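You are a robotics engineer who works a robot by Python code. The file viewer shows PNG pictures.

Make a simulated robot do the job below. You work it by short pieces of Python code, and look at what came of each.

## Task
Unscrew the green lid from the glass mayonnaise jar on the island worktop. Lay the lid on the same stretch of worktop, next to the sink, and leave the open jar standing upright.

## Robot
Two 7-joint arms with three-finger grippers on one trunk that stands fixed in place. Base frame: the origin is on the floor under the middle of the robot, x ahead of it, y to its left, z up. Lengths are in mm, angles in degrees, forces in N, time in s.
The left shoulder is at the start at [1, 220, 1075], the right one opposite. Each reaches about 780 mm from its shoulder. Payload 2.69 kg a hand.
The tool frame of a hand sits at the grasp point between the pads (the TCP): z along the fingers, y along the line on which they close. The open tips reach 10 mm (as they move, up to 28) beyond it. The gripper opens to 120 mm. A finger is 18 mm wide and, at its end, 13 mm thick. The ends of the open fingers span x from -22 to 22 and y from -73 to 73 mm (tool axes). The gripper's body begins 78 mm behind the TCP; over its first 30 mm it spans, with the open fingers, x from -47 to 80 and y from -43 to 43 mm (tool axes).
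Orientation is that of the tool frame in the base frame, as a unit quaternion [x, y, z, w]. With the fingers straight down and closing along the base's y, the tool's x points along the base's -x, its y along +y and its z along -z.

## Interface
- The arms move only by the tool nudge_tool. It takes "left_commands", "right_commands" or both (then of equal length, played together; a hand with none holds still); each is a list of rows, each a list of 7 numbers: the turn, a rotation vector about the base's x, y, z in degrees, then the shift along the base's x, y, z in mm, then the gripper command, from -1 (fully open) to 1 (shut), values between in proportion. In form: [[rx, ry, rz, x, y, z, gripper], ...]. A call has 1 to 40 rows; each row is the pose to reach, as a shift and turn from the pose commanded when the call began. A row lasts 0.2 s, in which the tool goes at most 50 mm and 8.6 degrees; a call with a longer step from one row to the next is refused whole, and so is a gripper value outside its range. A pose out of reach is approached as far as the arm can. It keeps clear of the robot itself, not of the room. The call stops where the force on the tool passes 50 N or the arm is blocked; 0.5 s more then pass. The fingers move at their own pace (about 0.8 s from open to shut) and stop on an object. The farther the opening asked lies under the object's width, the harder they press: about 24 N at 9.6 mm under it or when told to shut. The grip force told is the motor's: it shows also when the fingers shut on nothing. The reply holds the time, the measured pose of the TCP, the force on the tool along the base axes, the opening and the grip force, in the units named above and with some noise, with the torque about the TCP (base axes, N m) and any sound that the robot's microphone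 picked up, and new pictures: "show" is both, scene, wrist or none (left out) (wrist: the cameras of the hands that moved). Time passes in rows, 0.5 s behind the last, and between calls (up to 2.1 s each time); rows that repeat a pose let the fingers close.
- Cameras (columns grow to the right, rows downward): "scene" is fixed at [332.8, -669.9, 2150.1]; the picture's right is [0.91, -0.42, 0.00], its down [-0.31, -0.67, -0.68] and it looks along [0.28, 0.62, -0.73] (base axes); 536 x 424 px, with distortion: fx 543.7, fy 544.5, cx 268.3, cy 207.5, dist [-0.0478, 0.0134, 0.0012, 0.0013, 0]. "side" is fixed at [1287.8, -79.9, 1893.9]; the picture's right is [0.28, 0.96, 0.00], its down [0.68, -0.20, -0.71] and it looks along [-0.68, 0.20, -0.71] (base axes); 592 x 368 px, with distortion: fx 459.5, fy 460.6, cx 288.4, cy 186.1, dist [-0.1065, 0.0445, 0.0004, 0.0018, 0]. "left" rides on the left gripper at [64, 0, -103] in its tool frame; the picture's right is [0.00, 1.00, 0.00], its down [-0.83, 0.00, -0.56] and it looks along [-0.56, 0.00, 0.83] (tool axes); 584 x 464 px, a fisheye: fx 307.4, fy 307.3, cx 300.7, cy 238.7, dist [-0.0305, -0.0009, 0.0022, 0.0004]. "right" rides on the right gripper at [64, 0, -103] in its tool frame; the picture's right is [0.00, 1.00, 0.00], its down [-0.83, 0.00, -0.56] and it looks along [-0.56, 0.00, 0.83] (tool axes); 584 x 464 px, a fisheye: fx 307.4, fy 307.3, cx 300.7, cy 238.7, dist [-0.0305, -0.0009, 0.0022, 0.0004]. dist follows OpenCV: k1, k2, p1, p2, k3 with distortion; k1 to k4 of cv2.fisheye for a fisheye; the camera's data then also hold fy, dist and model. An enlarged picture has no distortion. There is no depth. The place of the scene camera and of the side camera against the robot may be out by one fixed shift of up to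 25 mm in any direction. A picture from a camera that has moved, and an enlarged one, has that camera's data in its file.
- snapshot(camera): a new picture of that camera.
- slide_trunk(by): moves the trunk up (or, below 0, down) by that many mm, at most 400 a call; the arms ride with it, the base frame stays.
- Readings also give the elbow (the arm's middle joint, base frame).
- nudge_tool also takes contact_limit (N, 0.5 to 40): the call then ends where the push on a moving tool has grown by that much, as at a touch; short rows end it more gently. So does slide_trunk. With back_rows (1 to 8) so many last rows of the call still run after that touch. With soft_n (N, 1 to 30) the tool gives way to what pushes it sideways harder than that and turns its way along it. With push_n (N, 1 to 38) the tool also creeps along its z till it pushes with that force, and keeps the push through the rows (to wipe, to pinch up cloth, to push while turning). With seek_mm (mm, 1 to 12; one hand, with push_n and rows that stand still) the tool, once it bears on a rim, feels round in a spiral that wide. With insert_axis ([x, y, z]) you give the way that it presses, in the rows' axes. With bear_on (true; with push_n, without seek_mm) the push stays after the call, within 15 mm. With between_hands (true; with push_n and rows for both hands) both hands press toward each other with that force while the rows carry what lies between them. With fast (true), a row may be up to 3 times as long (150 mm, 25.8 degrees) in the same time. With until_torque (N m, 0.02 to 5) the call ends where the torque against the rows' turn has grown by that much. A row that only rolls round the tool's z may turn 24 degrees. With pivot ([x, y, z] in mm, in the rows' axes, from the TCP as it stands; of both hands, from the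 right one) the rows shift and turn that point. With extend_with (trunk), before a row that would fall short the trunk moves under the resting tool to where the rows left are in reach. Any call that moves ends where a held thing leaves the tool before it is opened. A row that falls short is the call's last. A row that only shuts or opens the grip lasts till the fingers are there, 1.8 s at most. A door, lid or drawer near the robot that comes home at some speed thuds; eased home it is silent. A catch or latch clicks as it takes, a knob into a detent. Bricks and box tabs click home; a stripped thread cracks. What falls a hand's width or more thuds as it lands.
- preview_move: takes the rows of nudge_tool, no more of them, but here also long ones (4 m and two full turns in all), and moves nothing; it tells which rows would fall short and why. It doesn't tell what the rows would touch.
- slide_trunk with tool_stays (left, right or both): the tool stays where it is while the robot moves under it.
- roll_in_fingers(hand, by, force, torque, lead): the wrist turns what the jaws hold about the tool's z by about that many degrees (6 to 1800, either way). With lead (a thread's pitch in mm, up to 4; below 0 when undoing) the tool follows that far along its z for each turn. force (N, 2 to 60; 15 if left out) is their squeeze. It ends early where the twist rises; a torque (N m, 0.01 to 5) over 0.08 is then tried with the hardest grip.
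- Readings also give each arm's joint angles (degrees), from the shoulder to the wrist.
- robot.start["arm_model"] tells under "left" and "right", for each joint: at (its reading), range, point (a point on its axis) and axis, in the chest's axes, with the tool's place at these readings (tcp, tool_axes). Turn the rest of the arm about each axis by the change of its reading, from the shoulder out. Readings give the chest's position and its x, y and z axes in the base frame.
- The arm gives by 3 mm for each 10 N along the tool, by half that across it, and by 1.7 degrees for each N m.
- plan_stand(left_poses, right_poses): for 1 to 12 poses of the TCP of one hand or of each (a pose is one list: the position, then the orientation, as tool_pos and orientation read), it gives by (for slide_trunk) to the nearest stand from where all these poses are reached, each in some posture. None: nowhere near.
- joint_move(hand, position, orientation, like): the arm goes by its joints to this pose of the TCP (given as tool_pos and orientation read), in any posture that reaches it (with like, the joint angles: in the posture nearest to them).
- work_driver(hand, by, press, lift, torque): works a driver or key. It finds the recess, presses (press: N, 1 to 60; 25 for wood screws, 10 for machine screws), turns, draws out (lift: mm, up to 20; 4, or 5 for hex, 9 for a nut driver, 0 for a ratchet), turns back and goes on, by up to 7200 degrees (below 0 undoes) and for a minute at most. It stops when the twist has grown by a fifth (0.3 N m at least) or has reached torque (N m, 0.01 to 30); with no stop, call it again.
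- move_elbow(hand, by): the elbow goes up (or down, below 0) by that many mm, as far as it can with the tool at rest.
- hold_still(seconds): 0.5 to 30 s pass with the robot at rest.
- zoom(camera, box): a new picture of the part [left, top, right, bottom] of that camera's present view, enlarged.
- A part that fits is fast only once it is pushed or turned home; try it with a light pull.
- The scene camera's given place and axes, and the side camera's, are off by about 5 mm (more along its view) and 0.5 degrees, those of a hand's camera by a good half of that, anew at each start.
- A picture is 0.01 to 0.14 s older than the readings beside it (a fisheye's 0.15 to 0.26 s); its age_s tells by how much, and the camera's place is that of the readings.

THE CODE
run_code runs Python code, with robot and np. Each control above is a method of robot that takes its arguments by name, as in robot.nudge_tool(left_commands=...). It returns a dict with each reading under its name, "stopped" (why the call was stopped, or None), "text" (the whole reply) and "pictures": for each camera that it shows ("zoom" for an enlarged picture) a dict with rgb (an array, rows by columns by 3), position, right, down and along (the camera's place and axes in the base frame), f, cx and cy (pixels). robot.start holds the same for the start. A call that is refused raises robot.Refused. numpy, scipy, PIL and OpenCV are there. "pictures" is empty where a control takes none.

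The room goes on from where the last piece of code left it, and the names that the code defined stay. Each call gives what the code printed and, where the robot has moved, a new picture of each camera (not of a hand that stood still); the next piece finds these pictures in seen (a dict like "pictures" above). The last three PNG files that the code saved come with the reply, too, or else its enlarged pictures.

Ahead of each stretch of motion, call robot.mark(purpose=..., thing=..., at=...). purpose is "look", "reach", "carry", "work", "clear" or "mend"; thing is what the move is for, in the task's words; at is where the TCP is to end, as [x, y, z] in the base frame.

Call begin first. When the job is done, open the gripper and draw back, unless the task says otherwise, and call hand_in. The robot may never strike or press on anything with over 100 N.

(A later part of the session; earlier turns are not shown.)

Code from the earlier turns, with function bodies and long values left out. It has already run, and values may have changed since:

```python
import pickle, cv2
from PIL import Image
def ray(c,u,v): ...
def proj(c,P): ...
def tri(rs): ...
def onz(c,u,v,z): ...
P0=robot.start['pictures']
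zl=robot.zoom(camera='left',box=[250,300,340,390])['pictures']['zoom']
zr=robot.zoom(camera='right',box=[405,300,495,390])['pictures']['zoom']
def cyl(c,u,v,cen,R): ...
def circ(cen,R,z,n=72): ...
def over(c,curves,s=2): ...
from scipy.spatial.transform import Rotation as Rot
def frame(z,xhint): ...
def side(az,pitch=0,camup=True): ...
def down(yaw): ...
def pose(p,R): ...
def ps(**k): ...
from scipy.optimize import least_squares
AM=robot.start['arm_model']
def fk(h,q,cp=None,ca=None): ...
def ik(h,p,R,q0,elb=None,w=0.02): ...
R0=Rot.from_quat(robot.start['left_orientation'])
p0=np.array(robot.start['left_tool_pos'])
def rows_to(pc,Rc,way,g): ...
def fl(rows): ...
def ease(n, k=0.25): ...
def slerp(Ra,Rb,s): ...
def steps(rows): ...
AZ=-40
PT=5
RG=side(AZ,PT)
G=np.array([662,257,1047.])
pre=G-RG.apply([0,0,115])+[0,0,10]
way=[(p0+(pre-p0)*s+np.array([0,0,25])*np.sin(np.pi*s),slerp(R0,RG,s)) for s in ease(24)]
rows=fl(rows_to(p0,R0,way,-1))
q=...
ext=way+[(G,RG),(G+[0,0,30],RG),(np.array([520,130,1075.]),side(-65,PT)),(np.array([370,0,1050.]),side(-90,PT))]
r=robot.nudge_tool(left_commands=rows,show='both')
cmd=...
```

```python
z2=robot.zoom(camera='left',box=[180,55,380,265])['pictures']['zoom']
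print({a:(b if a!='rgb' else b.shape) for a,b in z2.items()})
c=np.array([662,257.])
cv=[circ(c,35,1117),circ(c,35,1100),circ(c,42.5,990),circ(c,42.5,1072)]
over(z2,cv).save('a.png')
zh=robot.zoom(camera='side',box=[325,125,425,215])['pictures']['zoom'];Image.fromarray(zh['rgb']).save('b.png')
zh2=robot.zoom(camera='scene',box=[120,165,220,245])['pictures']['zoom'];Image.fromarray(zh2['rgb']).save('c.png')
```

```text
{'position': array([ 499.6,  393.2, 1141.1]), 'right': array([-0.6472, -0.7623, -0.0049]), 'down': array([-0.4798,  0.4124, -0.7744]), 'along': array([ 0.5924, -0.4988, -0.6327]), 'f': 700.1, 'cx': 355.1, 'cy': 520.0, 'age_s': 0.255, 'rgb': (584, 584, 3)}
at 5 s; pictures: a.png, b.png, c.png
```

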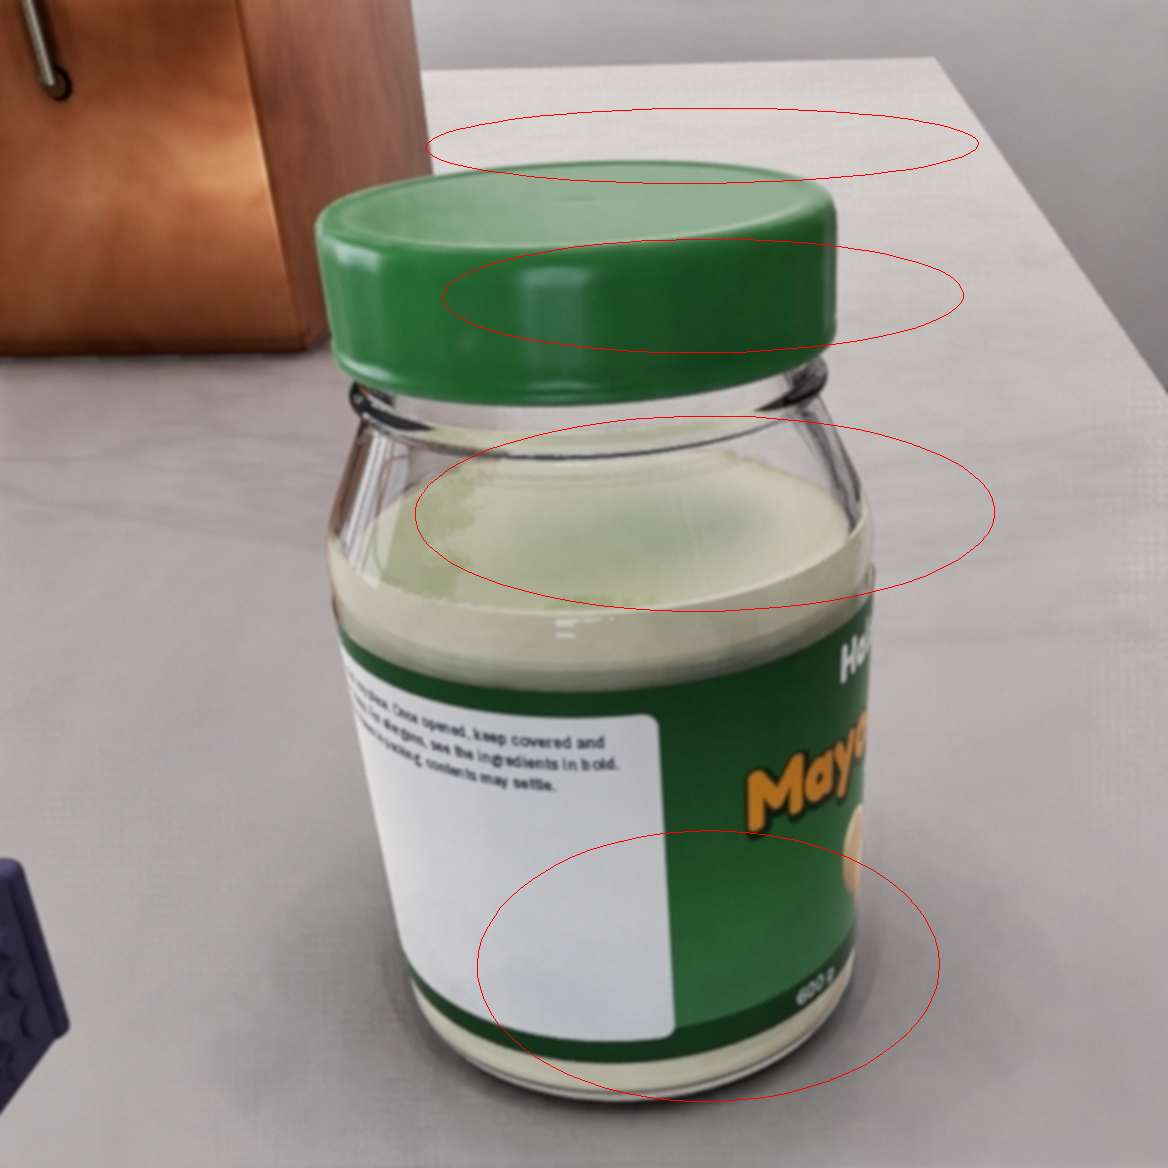

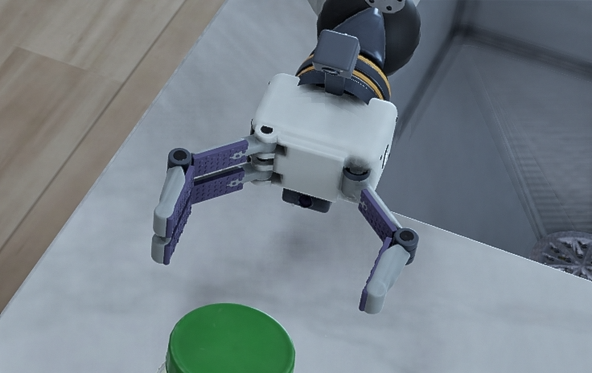

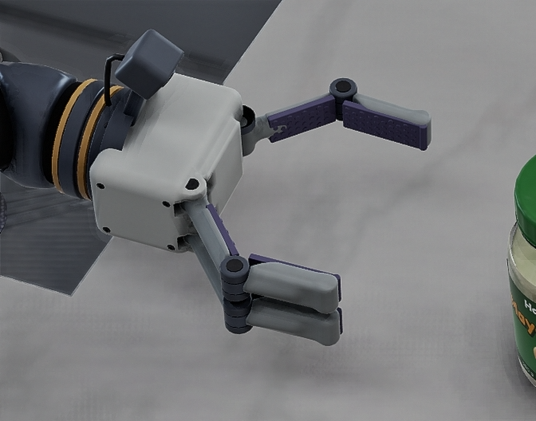

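```python
h2=lambda u,v:(u/2-.5,v/2-.5)
for n,a,b in [('600',(534,293),(816,988)),('wb',(731,330),(673,1033)),('wt',(740,678),(655,717)),('M',(638,512),(754,828)),('Mt',(637,570),(752,775))]:
    print(n,tri([ray(zl,*h2(*a)),ray(z2,*h2(*b))]))
print('600 right',tri([ray(zr,241,159),ray(z2,*h2(816,988))]))
# silhouette fits
def tang(c,u,v,cen):  # horizontal distance from a vertical axis to a ray
    o,d=ray(c,u,v);dd=d[:2]/np.linalg.norm(d[:2]);w=cen-o[:2];return abs(dd[0]*w[1]-dd[1]*w[0])
def oncirc(c,u,v,cen,z): return np.linalg.norm(onz(c,u,v,z)[:2]-cen)
def f(x):
    cen=x[:2];Rl,Rb=x[2:4];e=[]
    e+=[tang(z2,*h2(*a),cen)-Rl for a in [(319,260),(328,340),(837,230),(836,310)]]
    e+=[tang(z2,*h2(*a),cen)-Rb for a in [(341,650),(372,810),(401,940),(873,620),(866,780)]]
    e+=[tang(zl,*h2(*a),cen)-Rb for a in [(301,540),(281,740),(874,520),(888,750)]]
    e+=[(Rl-35)*1.5,(Rb-42.3)*1.5]
    return np.array(e)
s=least_squares(f,[670,260,35,42.5]);print(s.x,s.fun.round(1))
cen=s.x[:2]
print('lid bottom',cyl(z2,*h2(570,404),cen,s.x[2]),'lid top edge',cyl(z2,*h2(570,255),cen,s.x[2]),'label top',cyl(z2,*h2(600,692),cen,s.x[3]),'bottom',cyl(z2,*h2(620,1100),cen,s.x[3]-3))
o,d=ray(z2,*h2(578,200));t=((cen-o[:2])@d[:2])/(d[:2]@d[:2]);print('top centre',o+t*d)
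print('bottom zl',cyl(zl,*h2(590,228),cen,s.x[3]-3),'label top zl',cyl(zl,*h2(580,682),cen,s.x[3]))
# finger tips in fixed cams
Rm=Rot.from_quat(r['left_orientation']);pm=np.array(r['left_tool_pos'])
a,e=tri([ray(zh,179,157),ray(zh2,235,265)]);b,e2=tri([ray(zh,406,238),ray(zh2,343,86)])
print(e,e2,Rm.inv().apply(a-pm),Rm.inv().apply(b-pm))
a,e=tri([ray(zh,372,308),ray(zh2,429,130)]);print(e,Rm.inv().apply(a-pm),pm+Rm.apply([0,-66,10])-a)
a,e=tri([ray(zh,161,246),ray(zh2,338,311)]);print(e,Rm.inv().apply(a-pm),pm+Rm.apply([0,66,10])-a)
```

```text
600 (array([642.38181943, 247.99365125, 987.58115518]), [0.11320762824200084, 0.11320762824219884])
wb (array([647.55597171, 277.2940141 , 989.78537949]), [0.2476552096573416, 0.24765520965750698])
wt (array([ 649.08587941,  277.44104054, 1047.60534983]), [0.5036342884758954, 0.5036342884755338])
M (array([ 642.34950722,  263.58548462, 1026.4291815 ]), [0.6178451579138025, 0.6178451579136035])
Mt (array([ 643.01506013,  263.50527211, 1035.39307489]), [0.7309526692925219, 0.7309526692927063])
600 right (array([633.30838073, 256.491819  , 995.44442885]), [1.4090602690883254, 1.409060269088307])
[689.32785695 256.25563103  36.76947812  44.17187882] [ 1.8  2.4 -0.3  0.1  1.   0.7 -0.3  1.4  2.1  0.5  0.5 -0.8 -0.9  2.7  2.8]
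lid bottom [ 661.63510843  280.44459959 1089.32232149] lid top edge [ 660.86156148  279.52931882 1106.74317963] label top [ 654.49488286  283.41845111 1051.96587049] bottom [657.42263627 282.27832303 970.25915038]
top centre [ 689.90487442  257.06223482 1107.34599497]
bottom zl [648.15705392 255.95800159 970.12718633] label top zl [ 645.15700559  255.95435225 1050.19442044]
[0.8771157601998445, 0.8771157601998109] [0.8088041007950927, 0.8088041007948437] [ 14.89482886  70.71132821 -63.51595307] [ -0.2091961  -76.95129863 -64.38850303]
[0.1670327043799085, 0.1670327043797919] [-11.34367085 -71.69545798 -13.18098736] [ 14.76182229 -19.91832528   9.15555601]
[0.1582861888200731, 0.1582861888199321] [-10.98847956  62.47080513 -12.1953313 ] [ 15.38380593 -17.6084668    8.89466374]
at 5 s; pictures: none, as the robot has not moved
```

```python
sn=robot.snapshot(camera='left');print(sn['text'])
c1=sn['pictures']['left'];print({a:(b if a!='rgb' else b.shape) for a,b in c1.items()})
c0=r['pictures']['left'];print({a:(b if a!='rgb' else b.shape) for a,b in c0.items()})
def lidmask(c):
    h=cv2.cvtColor(c['rgb'],cv2.COLOR_RGB2HSV);m=(h[...,0]>50)&(h[...,0]<85)&(h[...,1]>110)&(h[...,2]>40)
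    return m
for c in (c0,c1):
    m=lidmask(c)[85:110,200:350];xs=np.where(m.sum(0)>3)[0];print(xs.min()+200,xs.max()+200)
def f(x):
    cen=x[:2];e=[]
    e+=[tang(z2,*h2(*a),cen)-35 for a in [(319,260),(328,340),(837,230),(836,310)]]
    e+=[tang(z2,*h2(*a),cen)-x[2] for a in [(341,650),(372,810),(401,940),(873,620),(866,780)]]
    return np.array(e)
s=least_squares(f,[670,260,42]);print(s.x,s.fun.round(1));cen=s.x[:2]
print('lid bottom',cyl(z2,*h2(570,404),cen,35),'lid top edge',cyl(z2,*h2(570,255),cen,35),'label top',cyl(z2,*h2(600,692),cen,s.x[2]),'bottom',cyl(z2,*h2(620,1100),cen,s.x[2]-3))
im=over(c1,[np.array([pm+Rm.apply(v) for v in [(22,60,10),(-22,60,10),(-22,60,-25),(22,60,-25),(22,60,10)]]),np.array([pm+Rm.apply(v) for v in [(9,-60,10),(-9,-60,10),(-9,-60,-25),(9,-60,-25),(9,-60,10)]]),circ(cen,35,1109),circ(cen,42,982)]);im.save('a.png')
zw=robot.zoom(camera='side',box=[315,140,425,265])['pictures']['zoom']
zw2=robot.zoom(camera='scene',box=[140,170,260,250])['pictures']['zoom']
Image.fromarray(zw['rgb']).resize((zw['rgb'].shape[1]*2,zw['rgb'].shape[0]*2),Image.LANCZOS).save('b.png');Image.fromarray(zw2['rgb']).resize((zw2['rgb'].shape[1]*2,zw2['rgb'].shape[0]*2),Image.LANCZOS).save('c.png')
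```

```text
taken
{'position': array([ 499.6,  393.2, 1141.1]), 'right': array([-0.6472, -0.7623, -0.0049]), 'down': array([-0.4798,  0.4124, -0.7744]), 'along': array([ 0.5924, -0.4988, -0.6327]), 'f': 307.4, 'cx': 300.7, 'cy': 238.7, 'fy': 307.3, 'dist': array([-0.0305, -0.0009,  0.0022,  0.0004]), 'model': 'fisheye', 'age_s': 0.255, 'rgb': (464, 584, 3)}
{'position': array([ 499.6,  393.2, 1141.1]), 'right': array([-0.6472, -0.7623, -0.0049]), 'down': array([-0.4798,  0.4124, -0.7744]), 'along': array([ 0.5924, -0.4988, -0.6327]), 'f': 307.4, 'cx': 300.7, 'cy': 238.7, 'fy': 307.3, 'dist': array([-0.0305, -0.0009,  0.0022,  0.0004]), 'model': 'fisheye', 'age_s': 0.255, 'rgb': (464, 584, 3)}
229 321
229 321
[675.26592021 266.58013055  41.75943886] [ 0.6  1.1 -1.1 -0.8 -0.1 -0.4 -1.3  0.5  1.2]
lid bottom [ 648.7422293   289.41636974 1093.44219006] lid top edge [ 648.03619135  288.56971596 1109.47562829] label top [ 642.22369638  292.11563873 1059.02731438] bottom [645.11102122 290.93123252 983.58630563]
at 5 s; pictures: a.png, b.png, c.png
```

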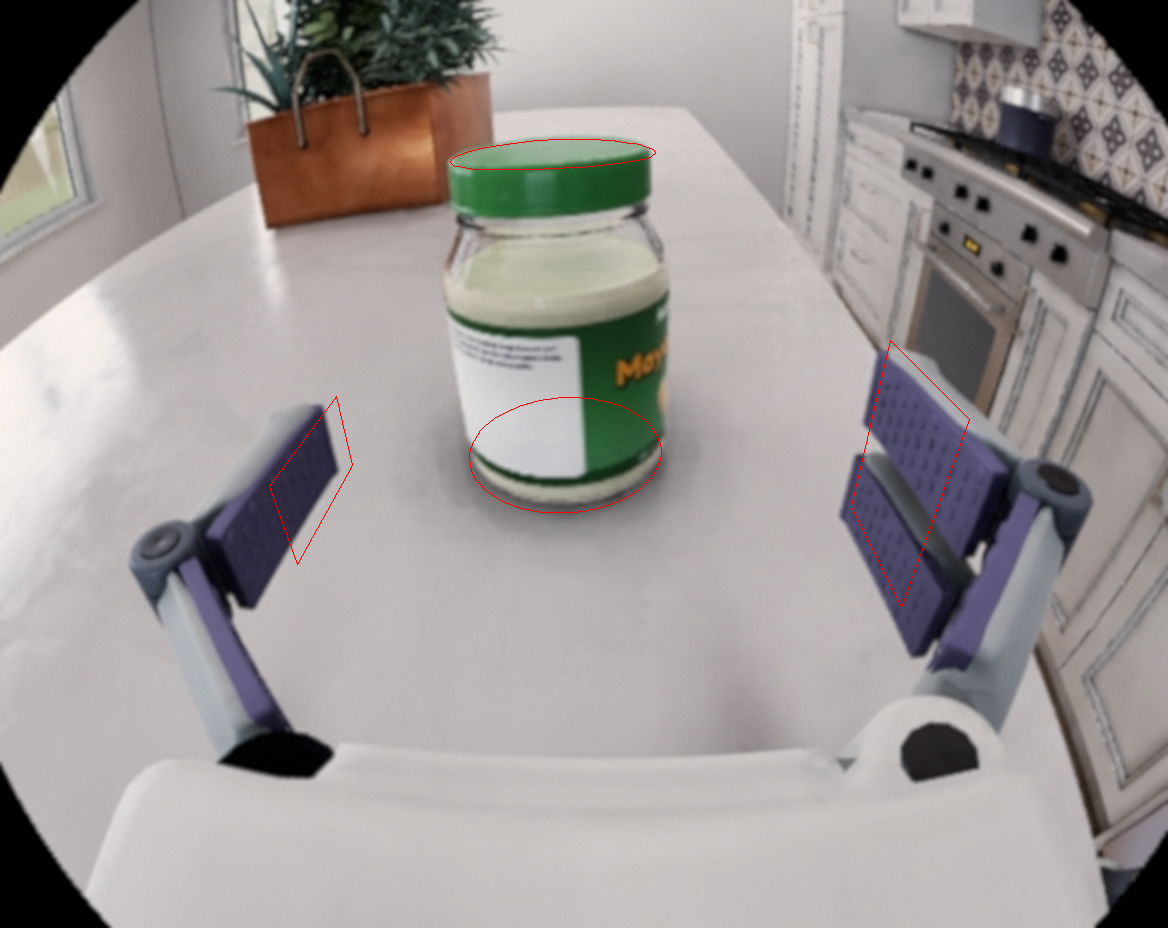

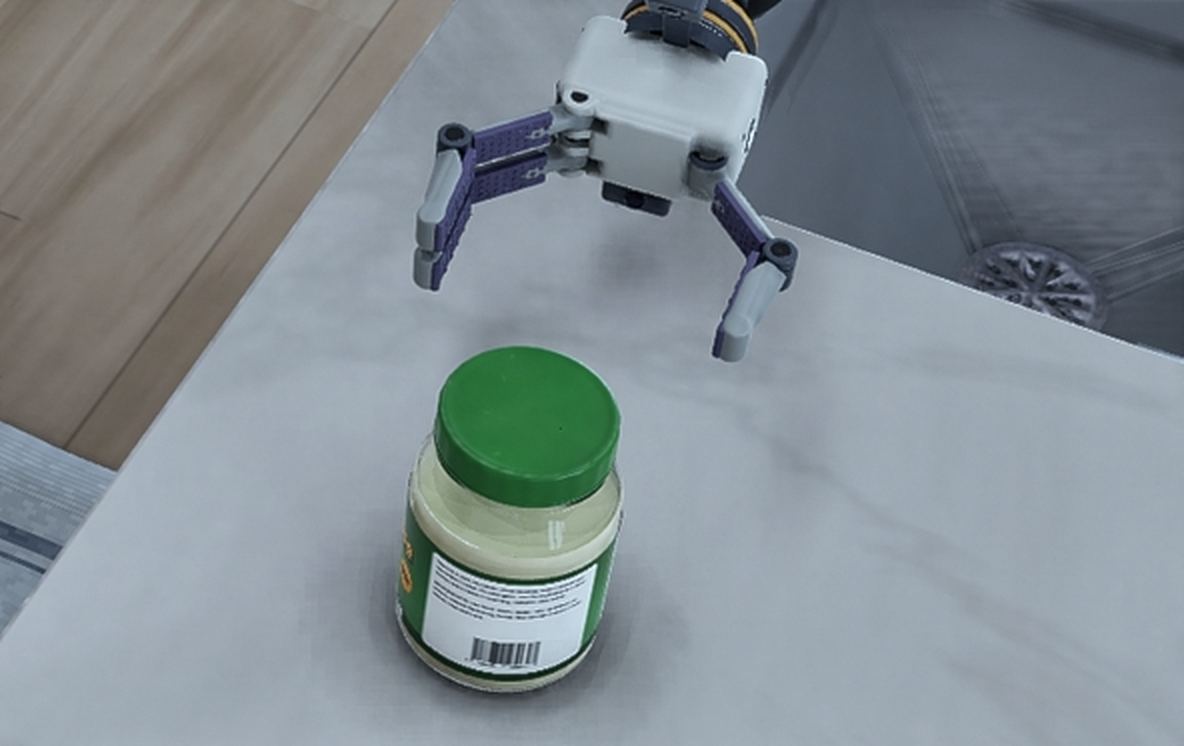

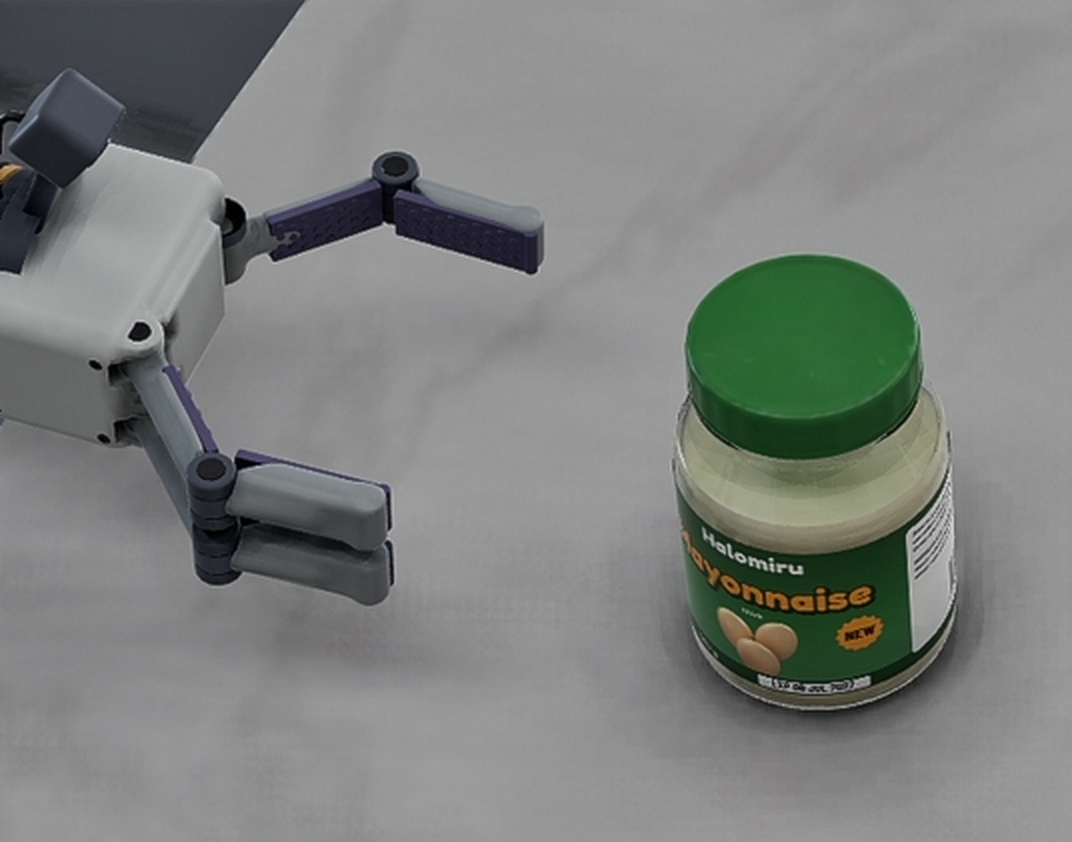

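```python
def path(h,way,g):
    pc,Rc=cmd[h]
    gs=g if hasattr(g,'__len__') else [g]*len(way)
    return fl([[*np.degrees((R*Rc.inv()).as_rotvec()),*(np.array(p)-pc),gg] for (p,R),gg in zip(way,gs)])
def line(a,b,n,k=0.25):
    return [(np.array(a[0])+(np.array(b[0])-np.array(a[0]))*s,slerp(a[1],b[1],s)) for s in ease(n,k)]
def brief(r):
    for k in r:
        if k in('pictures','text','chest axes','trunk travel left (down, up)'):continue
        print(k,r[k])
def go(lw=None,lg=None,rw=None,rg=None,**kw):
    a={}
    if lw is not None:a['left_commands']=path('left',lw,lg)
    if rw is not None:a['right_commands']=path('right',rw,rg)
    r=robot.nudge_tool(**a,**kw)
    for h,w in(('left',lw),('right',rw)):
        if w is not None:
            cmd[h]=(np.array(w[-1][0],float),w[-1][1]) if not r['stopped'] else (np.array(r[h+'_tool_pos']),Rot.from_quat(r[h+'_orientation']))
    print(r['text']);return r
G=np.array([671.5,261.5,1043.])
lat=-RG.apply([0,1,0])
a=cmd['left'];way=[]
for s in ease(9,0.35):
    d=G-a[0];dl=(d@lat)*lat
    way.append((a[0]+(d-dl)*s+dl*min(1,s*2),RG))
robot.mark(purpose='reach',thing='mayonnaise jar',at=[float(x) for x in G])
r=go(lw=way,lg=-1,show='wrist')
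```

```text
time_s: 7.4
left_tool_pos: [671.9, 259.7, 1043.6]
left_orientation: [0.695, -0.252, 0.633, 0.23]
left_wrist_force: [-0.2, 0.0, 0.2]
left_moment: [0.03, 0.0, 0.01]
left_grip_width: 119.9
left_gripper_force: 0.1
left_joint angles: [109.6, 40.4, 56.3, 49.2, 32.1, -36.7, 76.3]
left_elbow: [237.3, 393.2, 1111.1]
right_tool_pos: [280.1, -28.2, 1220.1]
right_orientation: [0.0, 1.0, 0.0, 0.0]
right_wrist_force: [-0.1, 0.2, -0.5]
right_moment: [-0.01, 0.0, -0.02]
right_grip_width: 120.2
right_gripper_force: 0.1
right_joint angles: [159.1, 8.2, 74.1, 67.3, -31.1, -109.2, 60.6]
right_elbow: [145.1, -238.2, 1327.1]
left joints allow a turn about the tool's z of: [280.0, -100.0]
trunk travel left (down, up): [-438.0, 0.0]
chest position: [-18.9, 0.4, 1077.3]
chest axes: [[0.992, 0.0, -0.1264], [0.0, 1.0, 0.0], [0.1264, 0.0, 0.992]]
at 7 s; pictures: scene, left, side
```

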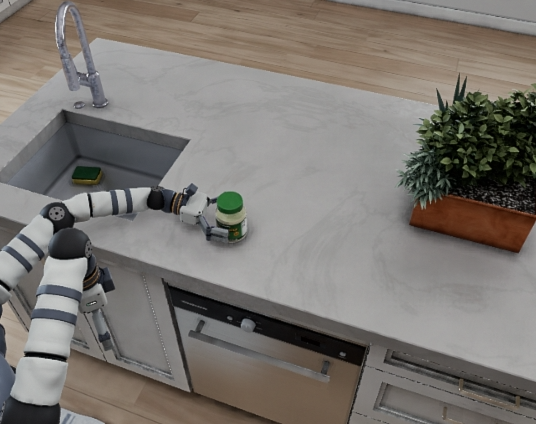

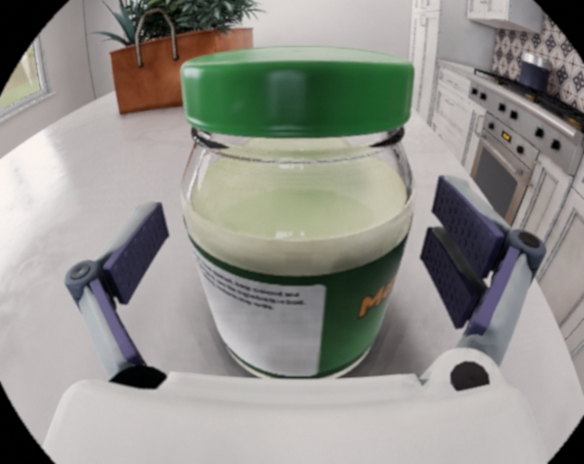

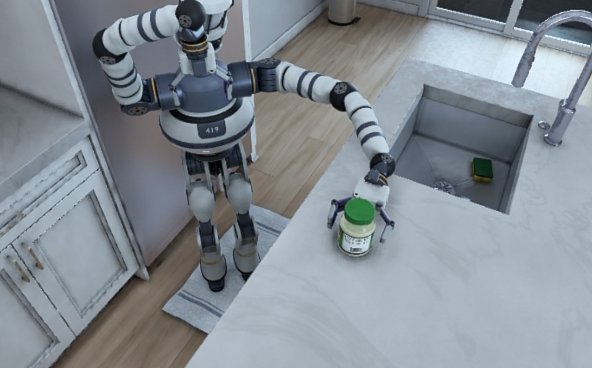

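```python
robot.mark(purpose='reach',thing='mayonnaise jar',at=[float(x) for x in G])
r=go(lw=[cmd['left']],lg=1)
from scipy.interpolate import CubicSpline
def spline(pts,n,k=0.25):
    pts=np.array(pts,float);d=np.r_[0,np.cumsum(np.linalg.norm(np.diff(pts,axis=0),axis=1)**.5)]
    cs=CubicSpline(d,pts,bc_type='natural');tt=np.linspace(0,d[-1],600);P=cs(tt)
    L=np.r_[0,np.cumsum(np.linalg.norm(np.diff(P,axis=0),axis=1))];s=ease(n,k)
    return np.stack([np.interp(s*L[-1],L,P[:,i]) for i in range(3)],1),s
def smooth(s,a=0,b=1):
    t=np.clip((s-a)/(b-a),0,1);return t*t*(3-2*t)
H=np.array([370,0,1040.])
N=20
P,s=spline([G,G+[-3,-2,18],G+[-40,-33,38],[500,110,1075],H],N)
lw=[(pp,side(AZ+(-90-AZ)*smooth(ss,0.05,1),PT)) for pp,ss in zip(P,s)]
pr0,Rr0=cmd['right'];hov=np.array([370,0,1165.])
rw=[(pr0+(hov-pr0)*smooth(i/(N-1),0.5,1),Rr0) for i in range(N)]
print(np.c_[P,[x[0] for x in rw]].round(0))
print(steps(path('left',lw,1)))
print(robot.preview_move(left_commands=path('left',lw,1),right_commands=path('right',rw,-1))['text'])
q=np.array(r['left_joint angles'])
for i,(pp,R) in enumerate(lw):
    q,er,pts=ik('left',pp,R,q)
    if i%3==1: print(q.round(0),round(er,1),pts[3].round(0),pts[5].round(0))
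```

```text
time_s: 8.6
left_tool_pos: [672.3, 259.7, 1043.3]
left_orientation: [0.695, -0.252, 0.634, 0.229]
left_wrist_force: [0.6, 0.4, 1.1]
left_mean force: [0.27, 0.17, 0.22]
left_moment: [0.06, -0.08, 0.07]
left_grip_width: 81.3
left_gripper_force: 24.3
left_joint angles: [109.5, 40.3, 56.4, 49.2, 32.2, -36.6, 76.1]
left_elbow: [234.8, 391.3, 1112.7]
right_tool_pos: [280.1, -28.3, 1220.1]
right_orientation: [0.0, 1.0, 0.0, 0.0]
right_wrist_force: [-0.6, -0.6, -0.2]
right_mean force: [-0.02, -0.1, -0.05]
right_moment: [-0.03, 0.02, 0.0]
right_grip_width: 120.2
right_gripper_force: 0.0
right_joint angles: [159.1, 8.2, 74.1, 67.3, -31.1, -109.2, 60.6]
right_elbow: [145.1, -238.2, 1327.1]
left joints allow a turn about the tool's z of: [280.0, -100.0]
trunk travel left (down, up): [-438.0, 0.0]
chest position: [-18.9, 0.4, 1077.3]
chest axes: [[0.992, 0.0, -0.1264], [0.0, 1.0, 0.0], [0.1264, 0.0, 0.992]]
[[ 671.  262. 1049.  280.  -28. 1220.]
 [ 669.  260. 1060.  280.  -28. 1220.]
 [ 659.  252. 1071.  280.  -28. 1220.]
 [ 643.  238. 1078.  280.  -28. 1220.]
 [ 624.  222. 1082.  280.  -28. 1220.]
 [ 604.  204. 1084.  280.  -28. 1220.]
 [ 585.  187. 1084.  280.  -28. 1220.]
 [ 566.  170. 1084.  280.  -28. 1220.]
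 [ 547.  152. 1082.  280.  -28. 1220.]
 [ 528.  135. 1080.  280.  -28. 1220.]
 [ 509.  118. 1077.  281.  -28. 1220.]
 [ 490.  101. 1073.  286.  -26. 1216.]
 [ 471.   84. 1069.  296.  -23. 1211.]
 [ 451.   68. 1064.  308.  -20. 1203.]
 [ 432.   51. 1059.  322.  -15. 1195.]
 [ 413.   35. 1053.  336.  -11. 1186.]
 [ 396.   22. 1048.  349.   -7. 1178.]
 [ 384.   11. 1044.  360.   -3. 1171.]
 [ 375.    4. 1042.  367.   -1. 1167.]
 [ 370.    0. 1040.  370.    0. 1165.]]
(np.float64(4.8), np.float64(25.8))
every row is in reach
[112.  41.  55.  50.  32. -36.  78.] 0.0 [ 233.  392. 1120.] [ 501.  401. 1080.]
[120.  49.  55.  72.  30. -27.  76.] 0.0 [ 201.  423. 1143.] [ 463.  372. 1102.]
[123.  52.  55.  84.  28. -29.  75.] 0.0 [ 185.  435. 1148.] [ 436.  347. 1103.]
[124.  52.  55.  90.  26. -37.  75.] 0.0 [ 186.  434. 1150.] [ 426.  321. 1096.]
[122.  49.  56.  95.  25. -43.  73.] 0.0 [ 196.  426. 1148.] [ 417.  285. 1083.]
[120.  48.  58. 103.  25. -40.  68.] 0.0 [ 204.  420. 1144.] [ 392.  241. 1067.]
[118.  48.  60. 110.  27. -35.  65.] 0.0 [ 206.  419. 1138.] [ 370.  220. 1059.]
at 9 s; pictures: scene, left, side
```

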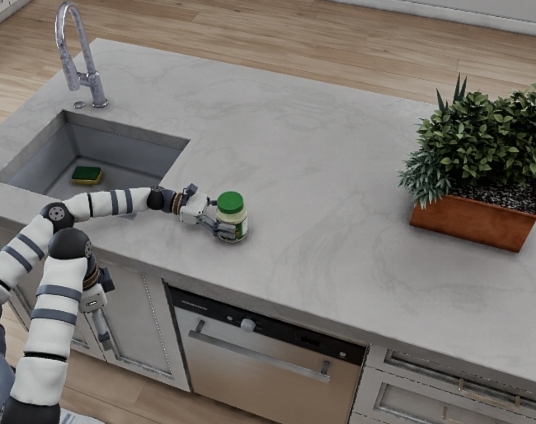

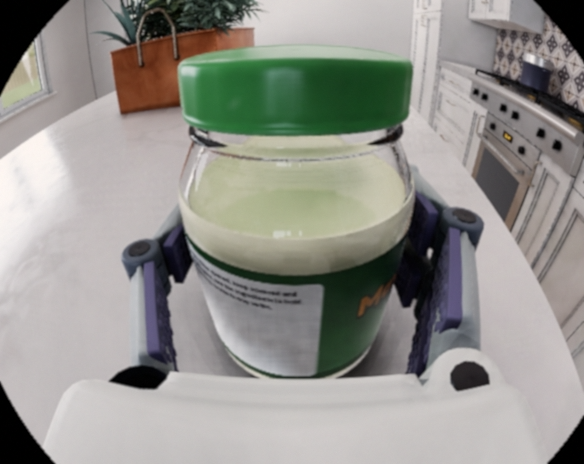

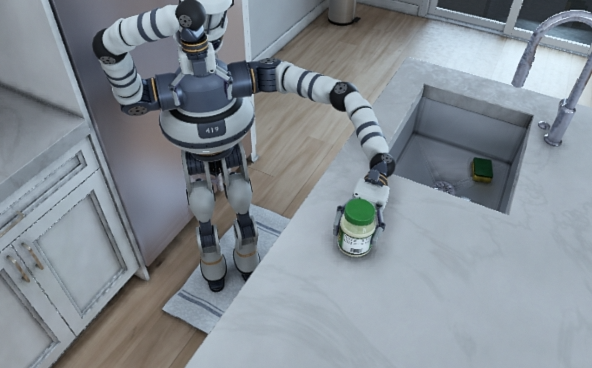

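```python
ref_grasp=seen['left'];rgrasp=r
robot.mark(purpose='carry',thing='mayonnaise jar',at=[float(x) for x in H])
r=go(lw=lw,lg=1,rw=rw,rg=[-1+0.4*float(smooth(i/(N-1),0.5,0.9)) for i in range(N)],show='none')
```

```text
time_s: 13.1
left_tool_pos: [370.6, -0.0, 1040.2]
left_orientation: [-0.521, 0.522, -0.477, -0.477]
left_wrist_force: [-0.7, -0.3, -8.5]
left_moment: [0.0, 0.01, 0.01]
left_grip_width: 81.3
left_gripper_force: 24.2
left_joint angles: [117.5, 47.8, 60.1, 109.6, 25.9, -34.7, 65.8]
left_elbow: [204.9, 420.9, 1139.9]
right_tool_pos: [369.2, 0.9, 1163.8]
right_orientation: [0.0, 1.0, 0.0, -0.001]
right_wrist_force: [-0.6, 0.3, -1.1]
right_moment: [0.02, 0.0, -0.02]
right_grip_width: 95.6
right_gripper_force: 0.1
right_joint angles: [147.0, -2.0, 67.4, 51.5, -36.9, -105.4, 50.5]
right_elbow: [192.5, -184.2, 1292.4]
left joints allow a turn about the tool's z of: [310.0, -140.0]
right joints allow a turn about the tool's z of: [150.0, -230.0]
trunk travel left (down, up): [-438.0, 0.0]
chest position: [-17.7, -0.5, 1077.7]
chest axes: [[0.9927, 0.0, -0.1204], [0.0, 1.0, 0.0], [0.1204, 0.0, 0.9927]]
at 13 s; pictures: scene, right, left, side
```

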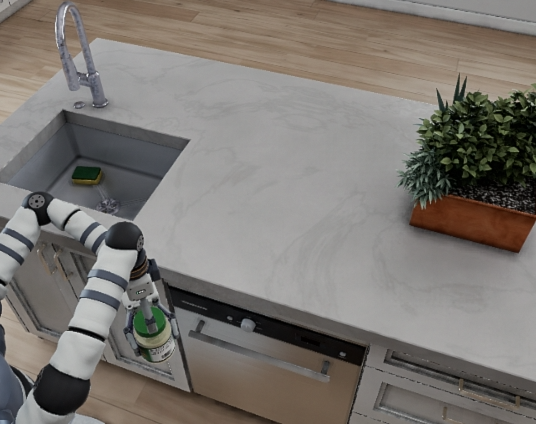

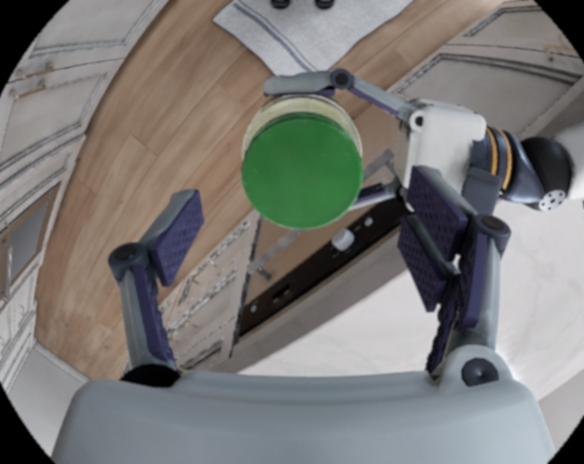

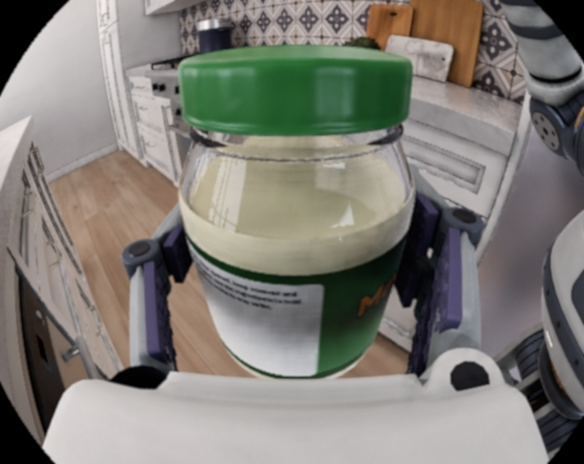

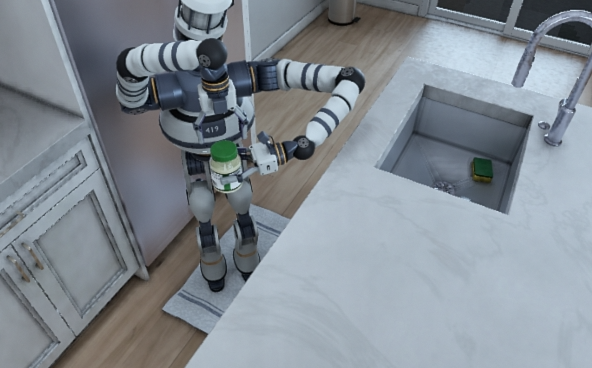

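```python
cr=seen['right'];cl=seen['left']
z3=robot.zoom(camera='right',box=[220,80,385,245])['pictures']['zoom']
z4=robot.zoom(camera='left',box=[165,20,430,200])['pictures']['zoom']
z5=robot.zoom(camera='side',box=[175,90,295,205])['pictures']['zoom']
cc=np.array([370.6,0])
cv=[circ(cc,35,1110),circ(cc,35,1093)]
over(z3,cv).save('a.png');over(z4,cv).save('b.png')
Image.fromarray(z5['rgb']).resize((z5['rgb'].shape[1]*2,z5['rgb'].shape[0]*2),Image.LANCZOS).save('c.png')
pr=np.array(r['right_tool_pos']);Rr=Rot.from_quat(r['right_orientation'])
# right camera check against its own pads (open, start picture)
c=P0['right'];p00=np.array(robot.start['right_tool_pos']);R00=Rot.from_quat(robot.start['right_orientation'])
print(proj(c,[p00+R00.apply(v) for v in [(22,60,10),(-22,60,10),(9,-60,10),(-9,-60,10)]]))
c=P0['left'];print(proj(c,[p0+R0.apply(v) for v in [(22,60,10),(-22,60,10),(9,-60,10),(-9,-60,10)]]))
```

```text
[[440.60847843 174.19599739]
 [420.78795507 257.82247015]
 [161.80071315 201.19536433]
 [170.03994262 235.38911565]]
[[445.08795567 170.26618344]
 [425.5474069  253.79021734]
 [167.01502304 198.17147727]
 [175.19687256 232.47558976]]
at 13 s; pictures: a.png, b.png, c.png
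```

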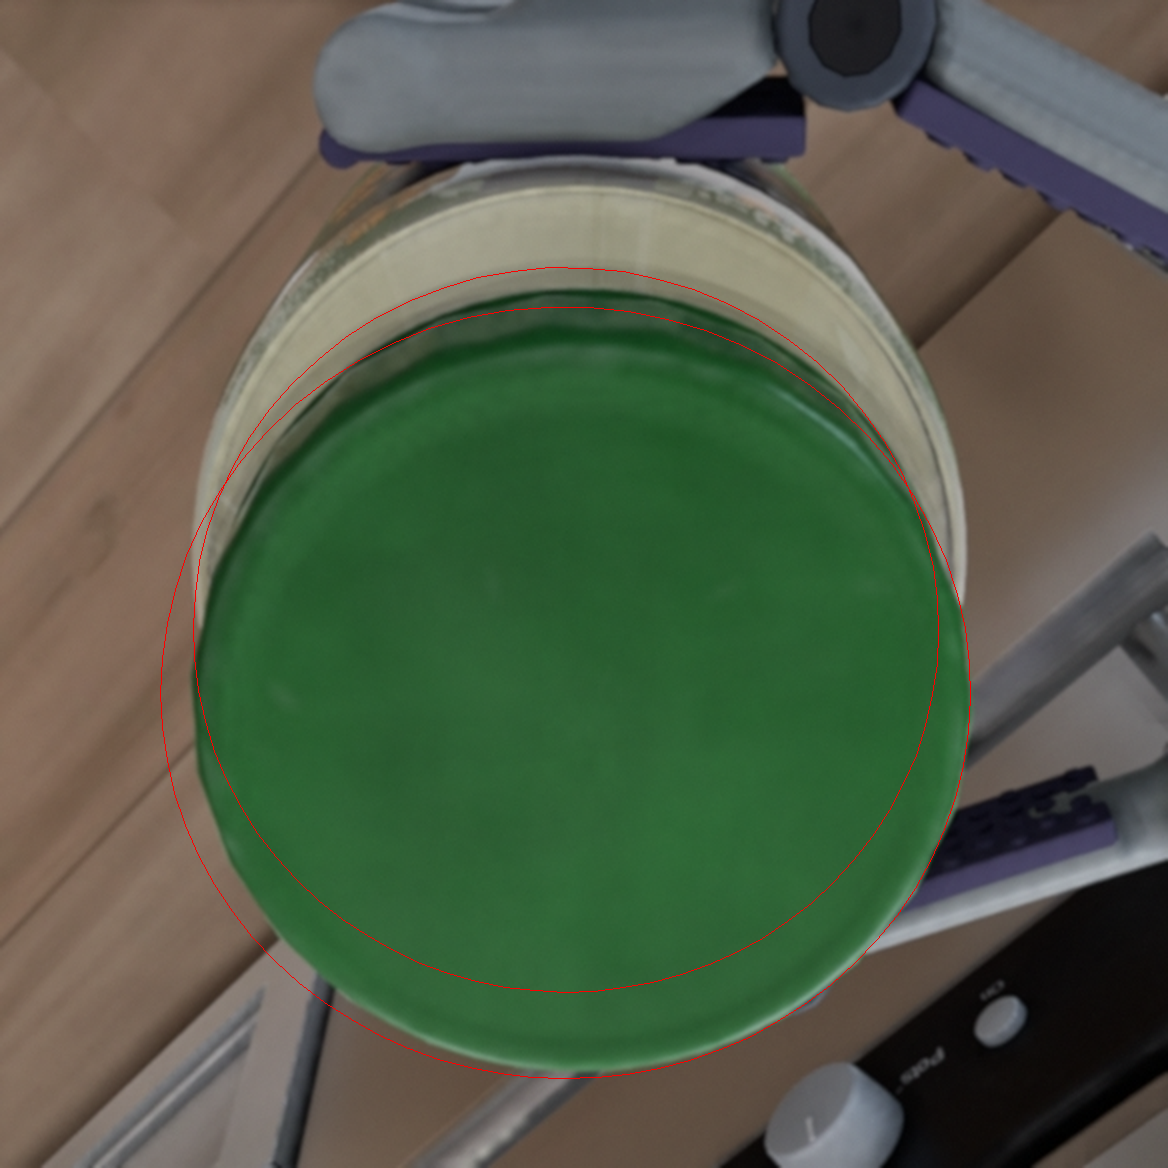

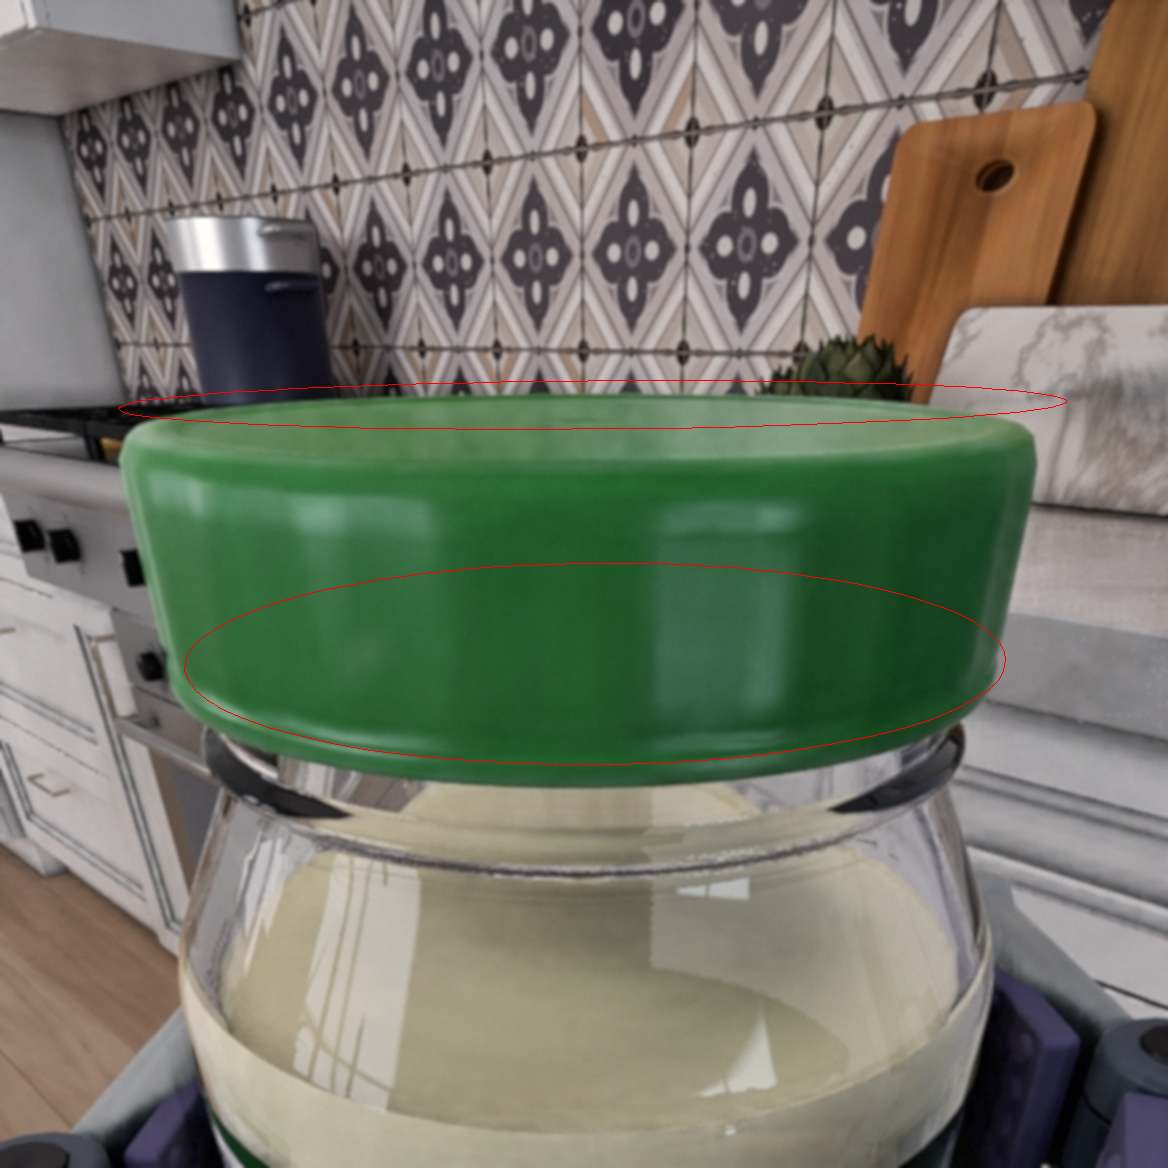

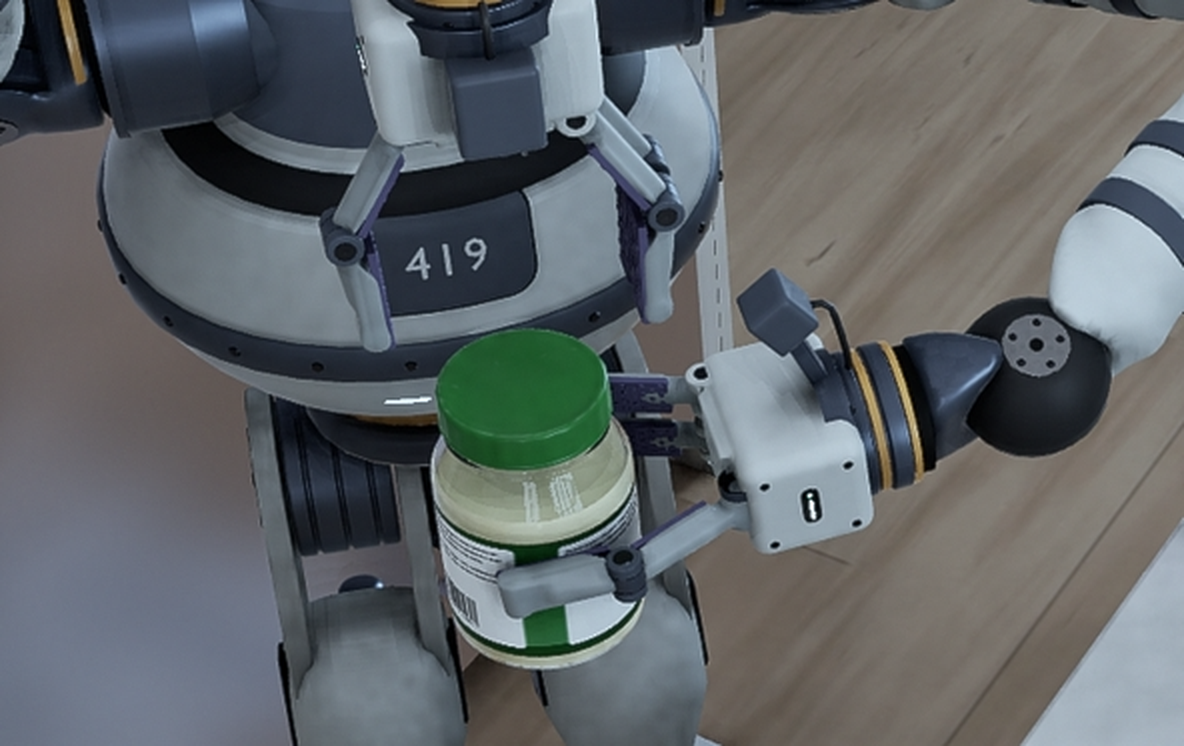

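```python
print('left tip seen',onz(z3,*h2(320,150),1060))
T=np.array([371,0,1120.5])
robot.mark(purpose='reach',thing='green lid',at=[float(x) for x in T])
w=line(cmd['right'],(T,Rr0),6,0.4)
r=go(rw=w,rg=[-0.6,-0.6,-0.55,-0.5,-0.45,-0.45],show='none')
z4=robot.zoom(camera='left',box=[130,0,470,200])['pictures']['zoom'];Image.fromarray(z4['rgb']).resize((1168,1168),Image.LANCZOS).save('b.png')
z5=robot.zoom(camera='side',box=[185,110,275,200])['pictures']['zoom']
Image.fromarray(z5['rgb']).resize((z5['rgb'].shape[1]*2,z5['rgb'].shape[0]*2),Image.LANCZOS).save('c.png')
```

```text
left tip seen [ 330.56729586  -24.15922559 1060.        ]
time_s: 14.5
left_tool_pos: [370.9, 0.1, 1040.2]
left_orientation: [-0.522, 0.523, -0.477, -0.477]
left_wrist_force: [0.1, -0.6, -8.0]
left_moment: [-0.04, -0.02, -0.05]
left_grip_width: 81.3
left_gripper_force: 23.7
left_joint angles: [118.6, 48.1, 60.3, 110.2, 25.8, -34.3, 66.1]
left_elbow: [208.5, 417.7, 1135.2]
right_tool_pos: [370.2, 1.4, 1120.6]
right_orientation: [0.0, 1.0, -0.001, -0.001]
right_wrist_force: [-0.7, -0.2, -0.9]
right_moment: [0.0, 0.01, 0.02]
right_grip_width: 87.2
right_gripper_force: 0.1
right_joint angles: [146.5, 2.0, 66.6, 64.0, -38.2, -96.8, 54.6]
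right_elbow: [203.4, -202.0, 1286.9]
right joints allow a turn about the tool's z of: [150.0, -240.0]
trunk travel left (down, up): [-438.0, 0.0]
chest position: [-16.5, 0.1, 1076.6]
chest axes: [[0.9911, 0.0, -0.1334], [0.0, 1.0, 0.0], [0.1334, 0.0, 0.9911]]
at 15 s; pictures: scene, right, side, b.png, c.png
```

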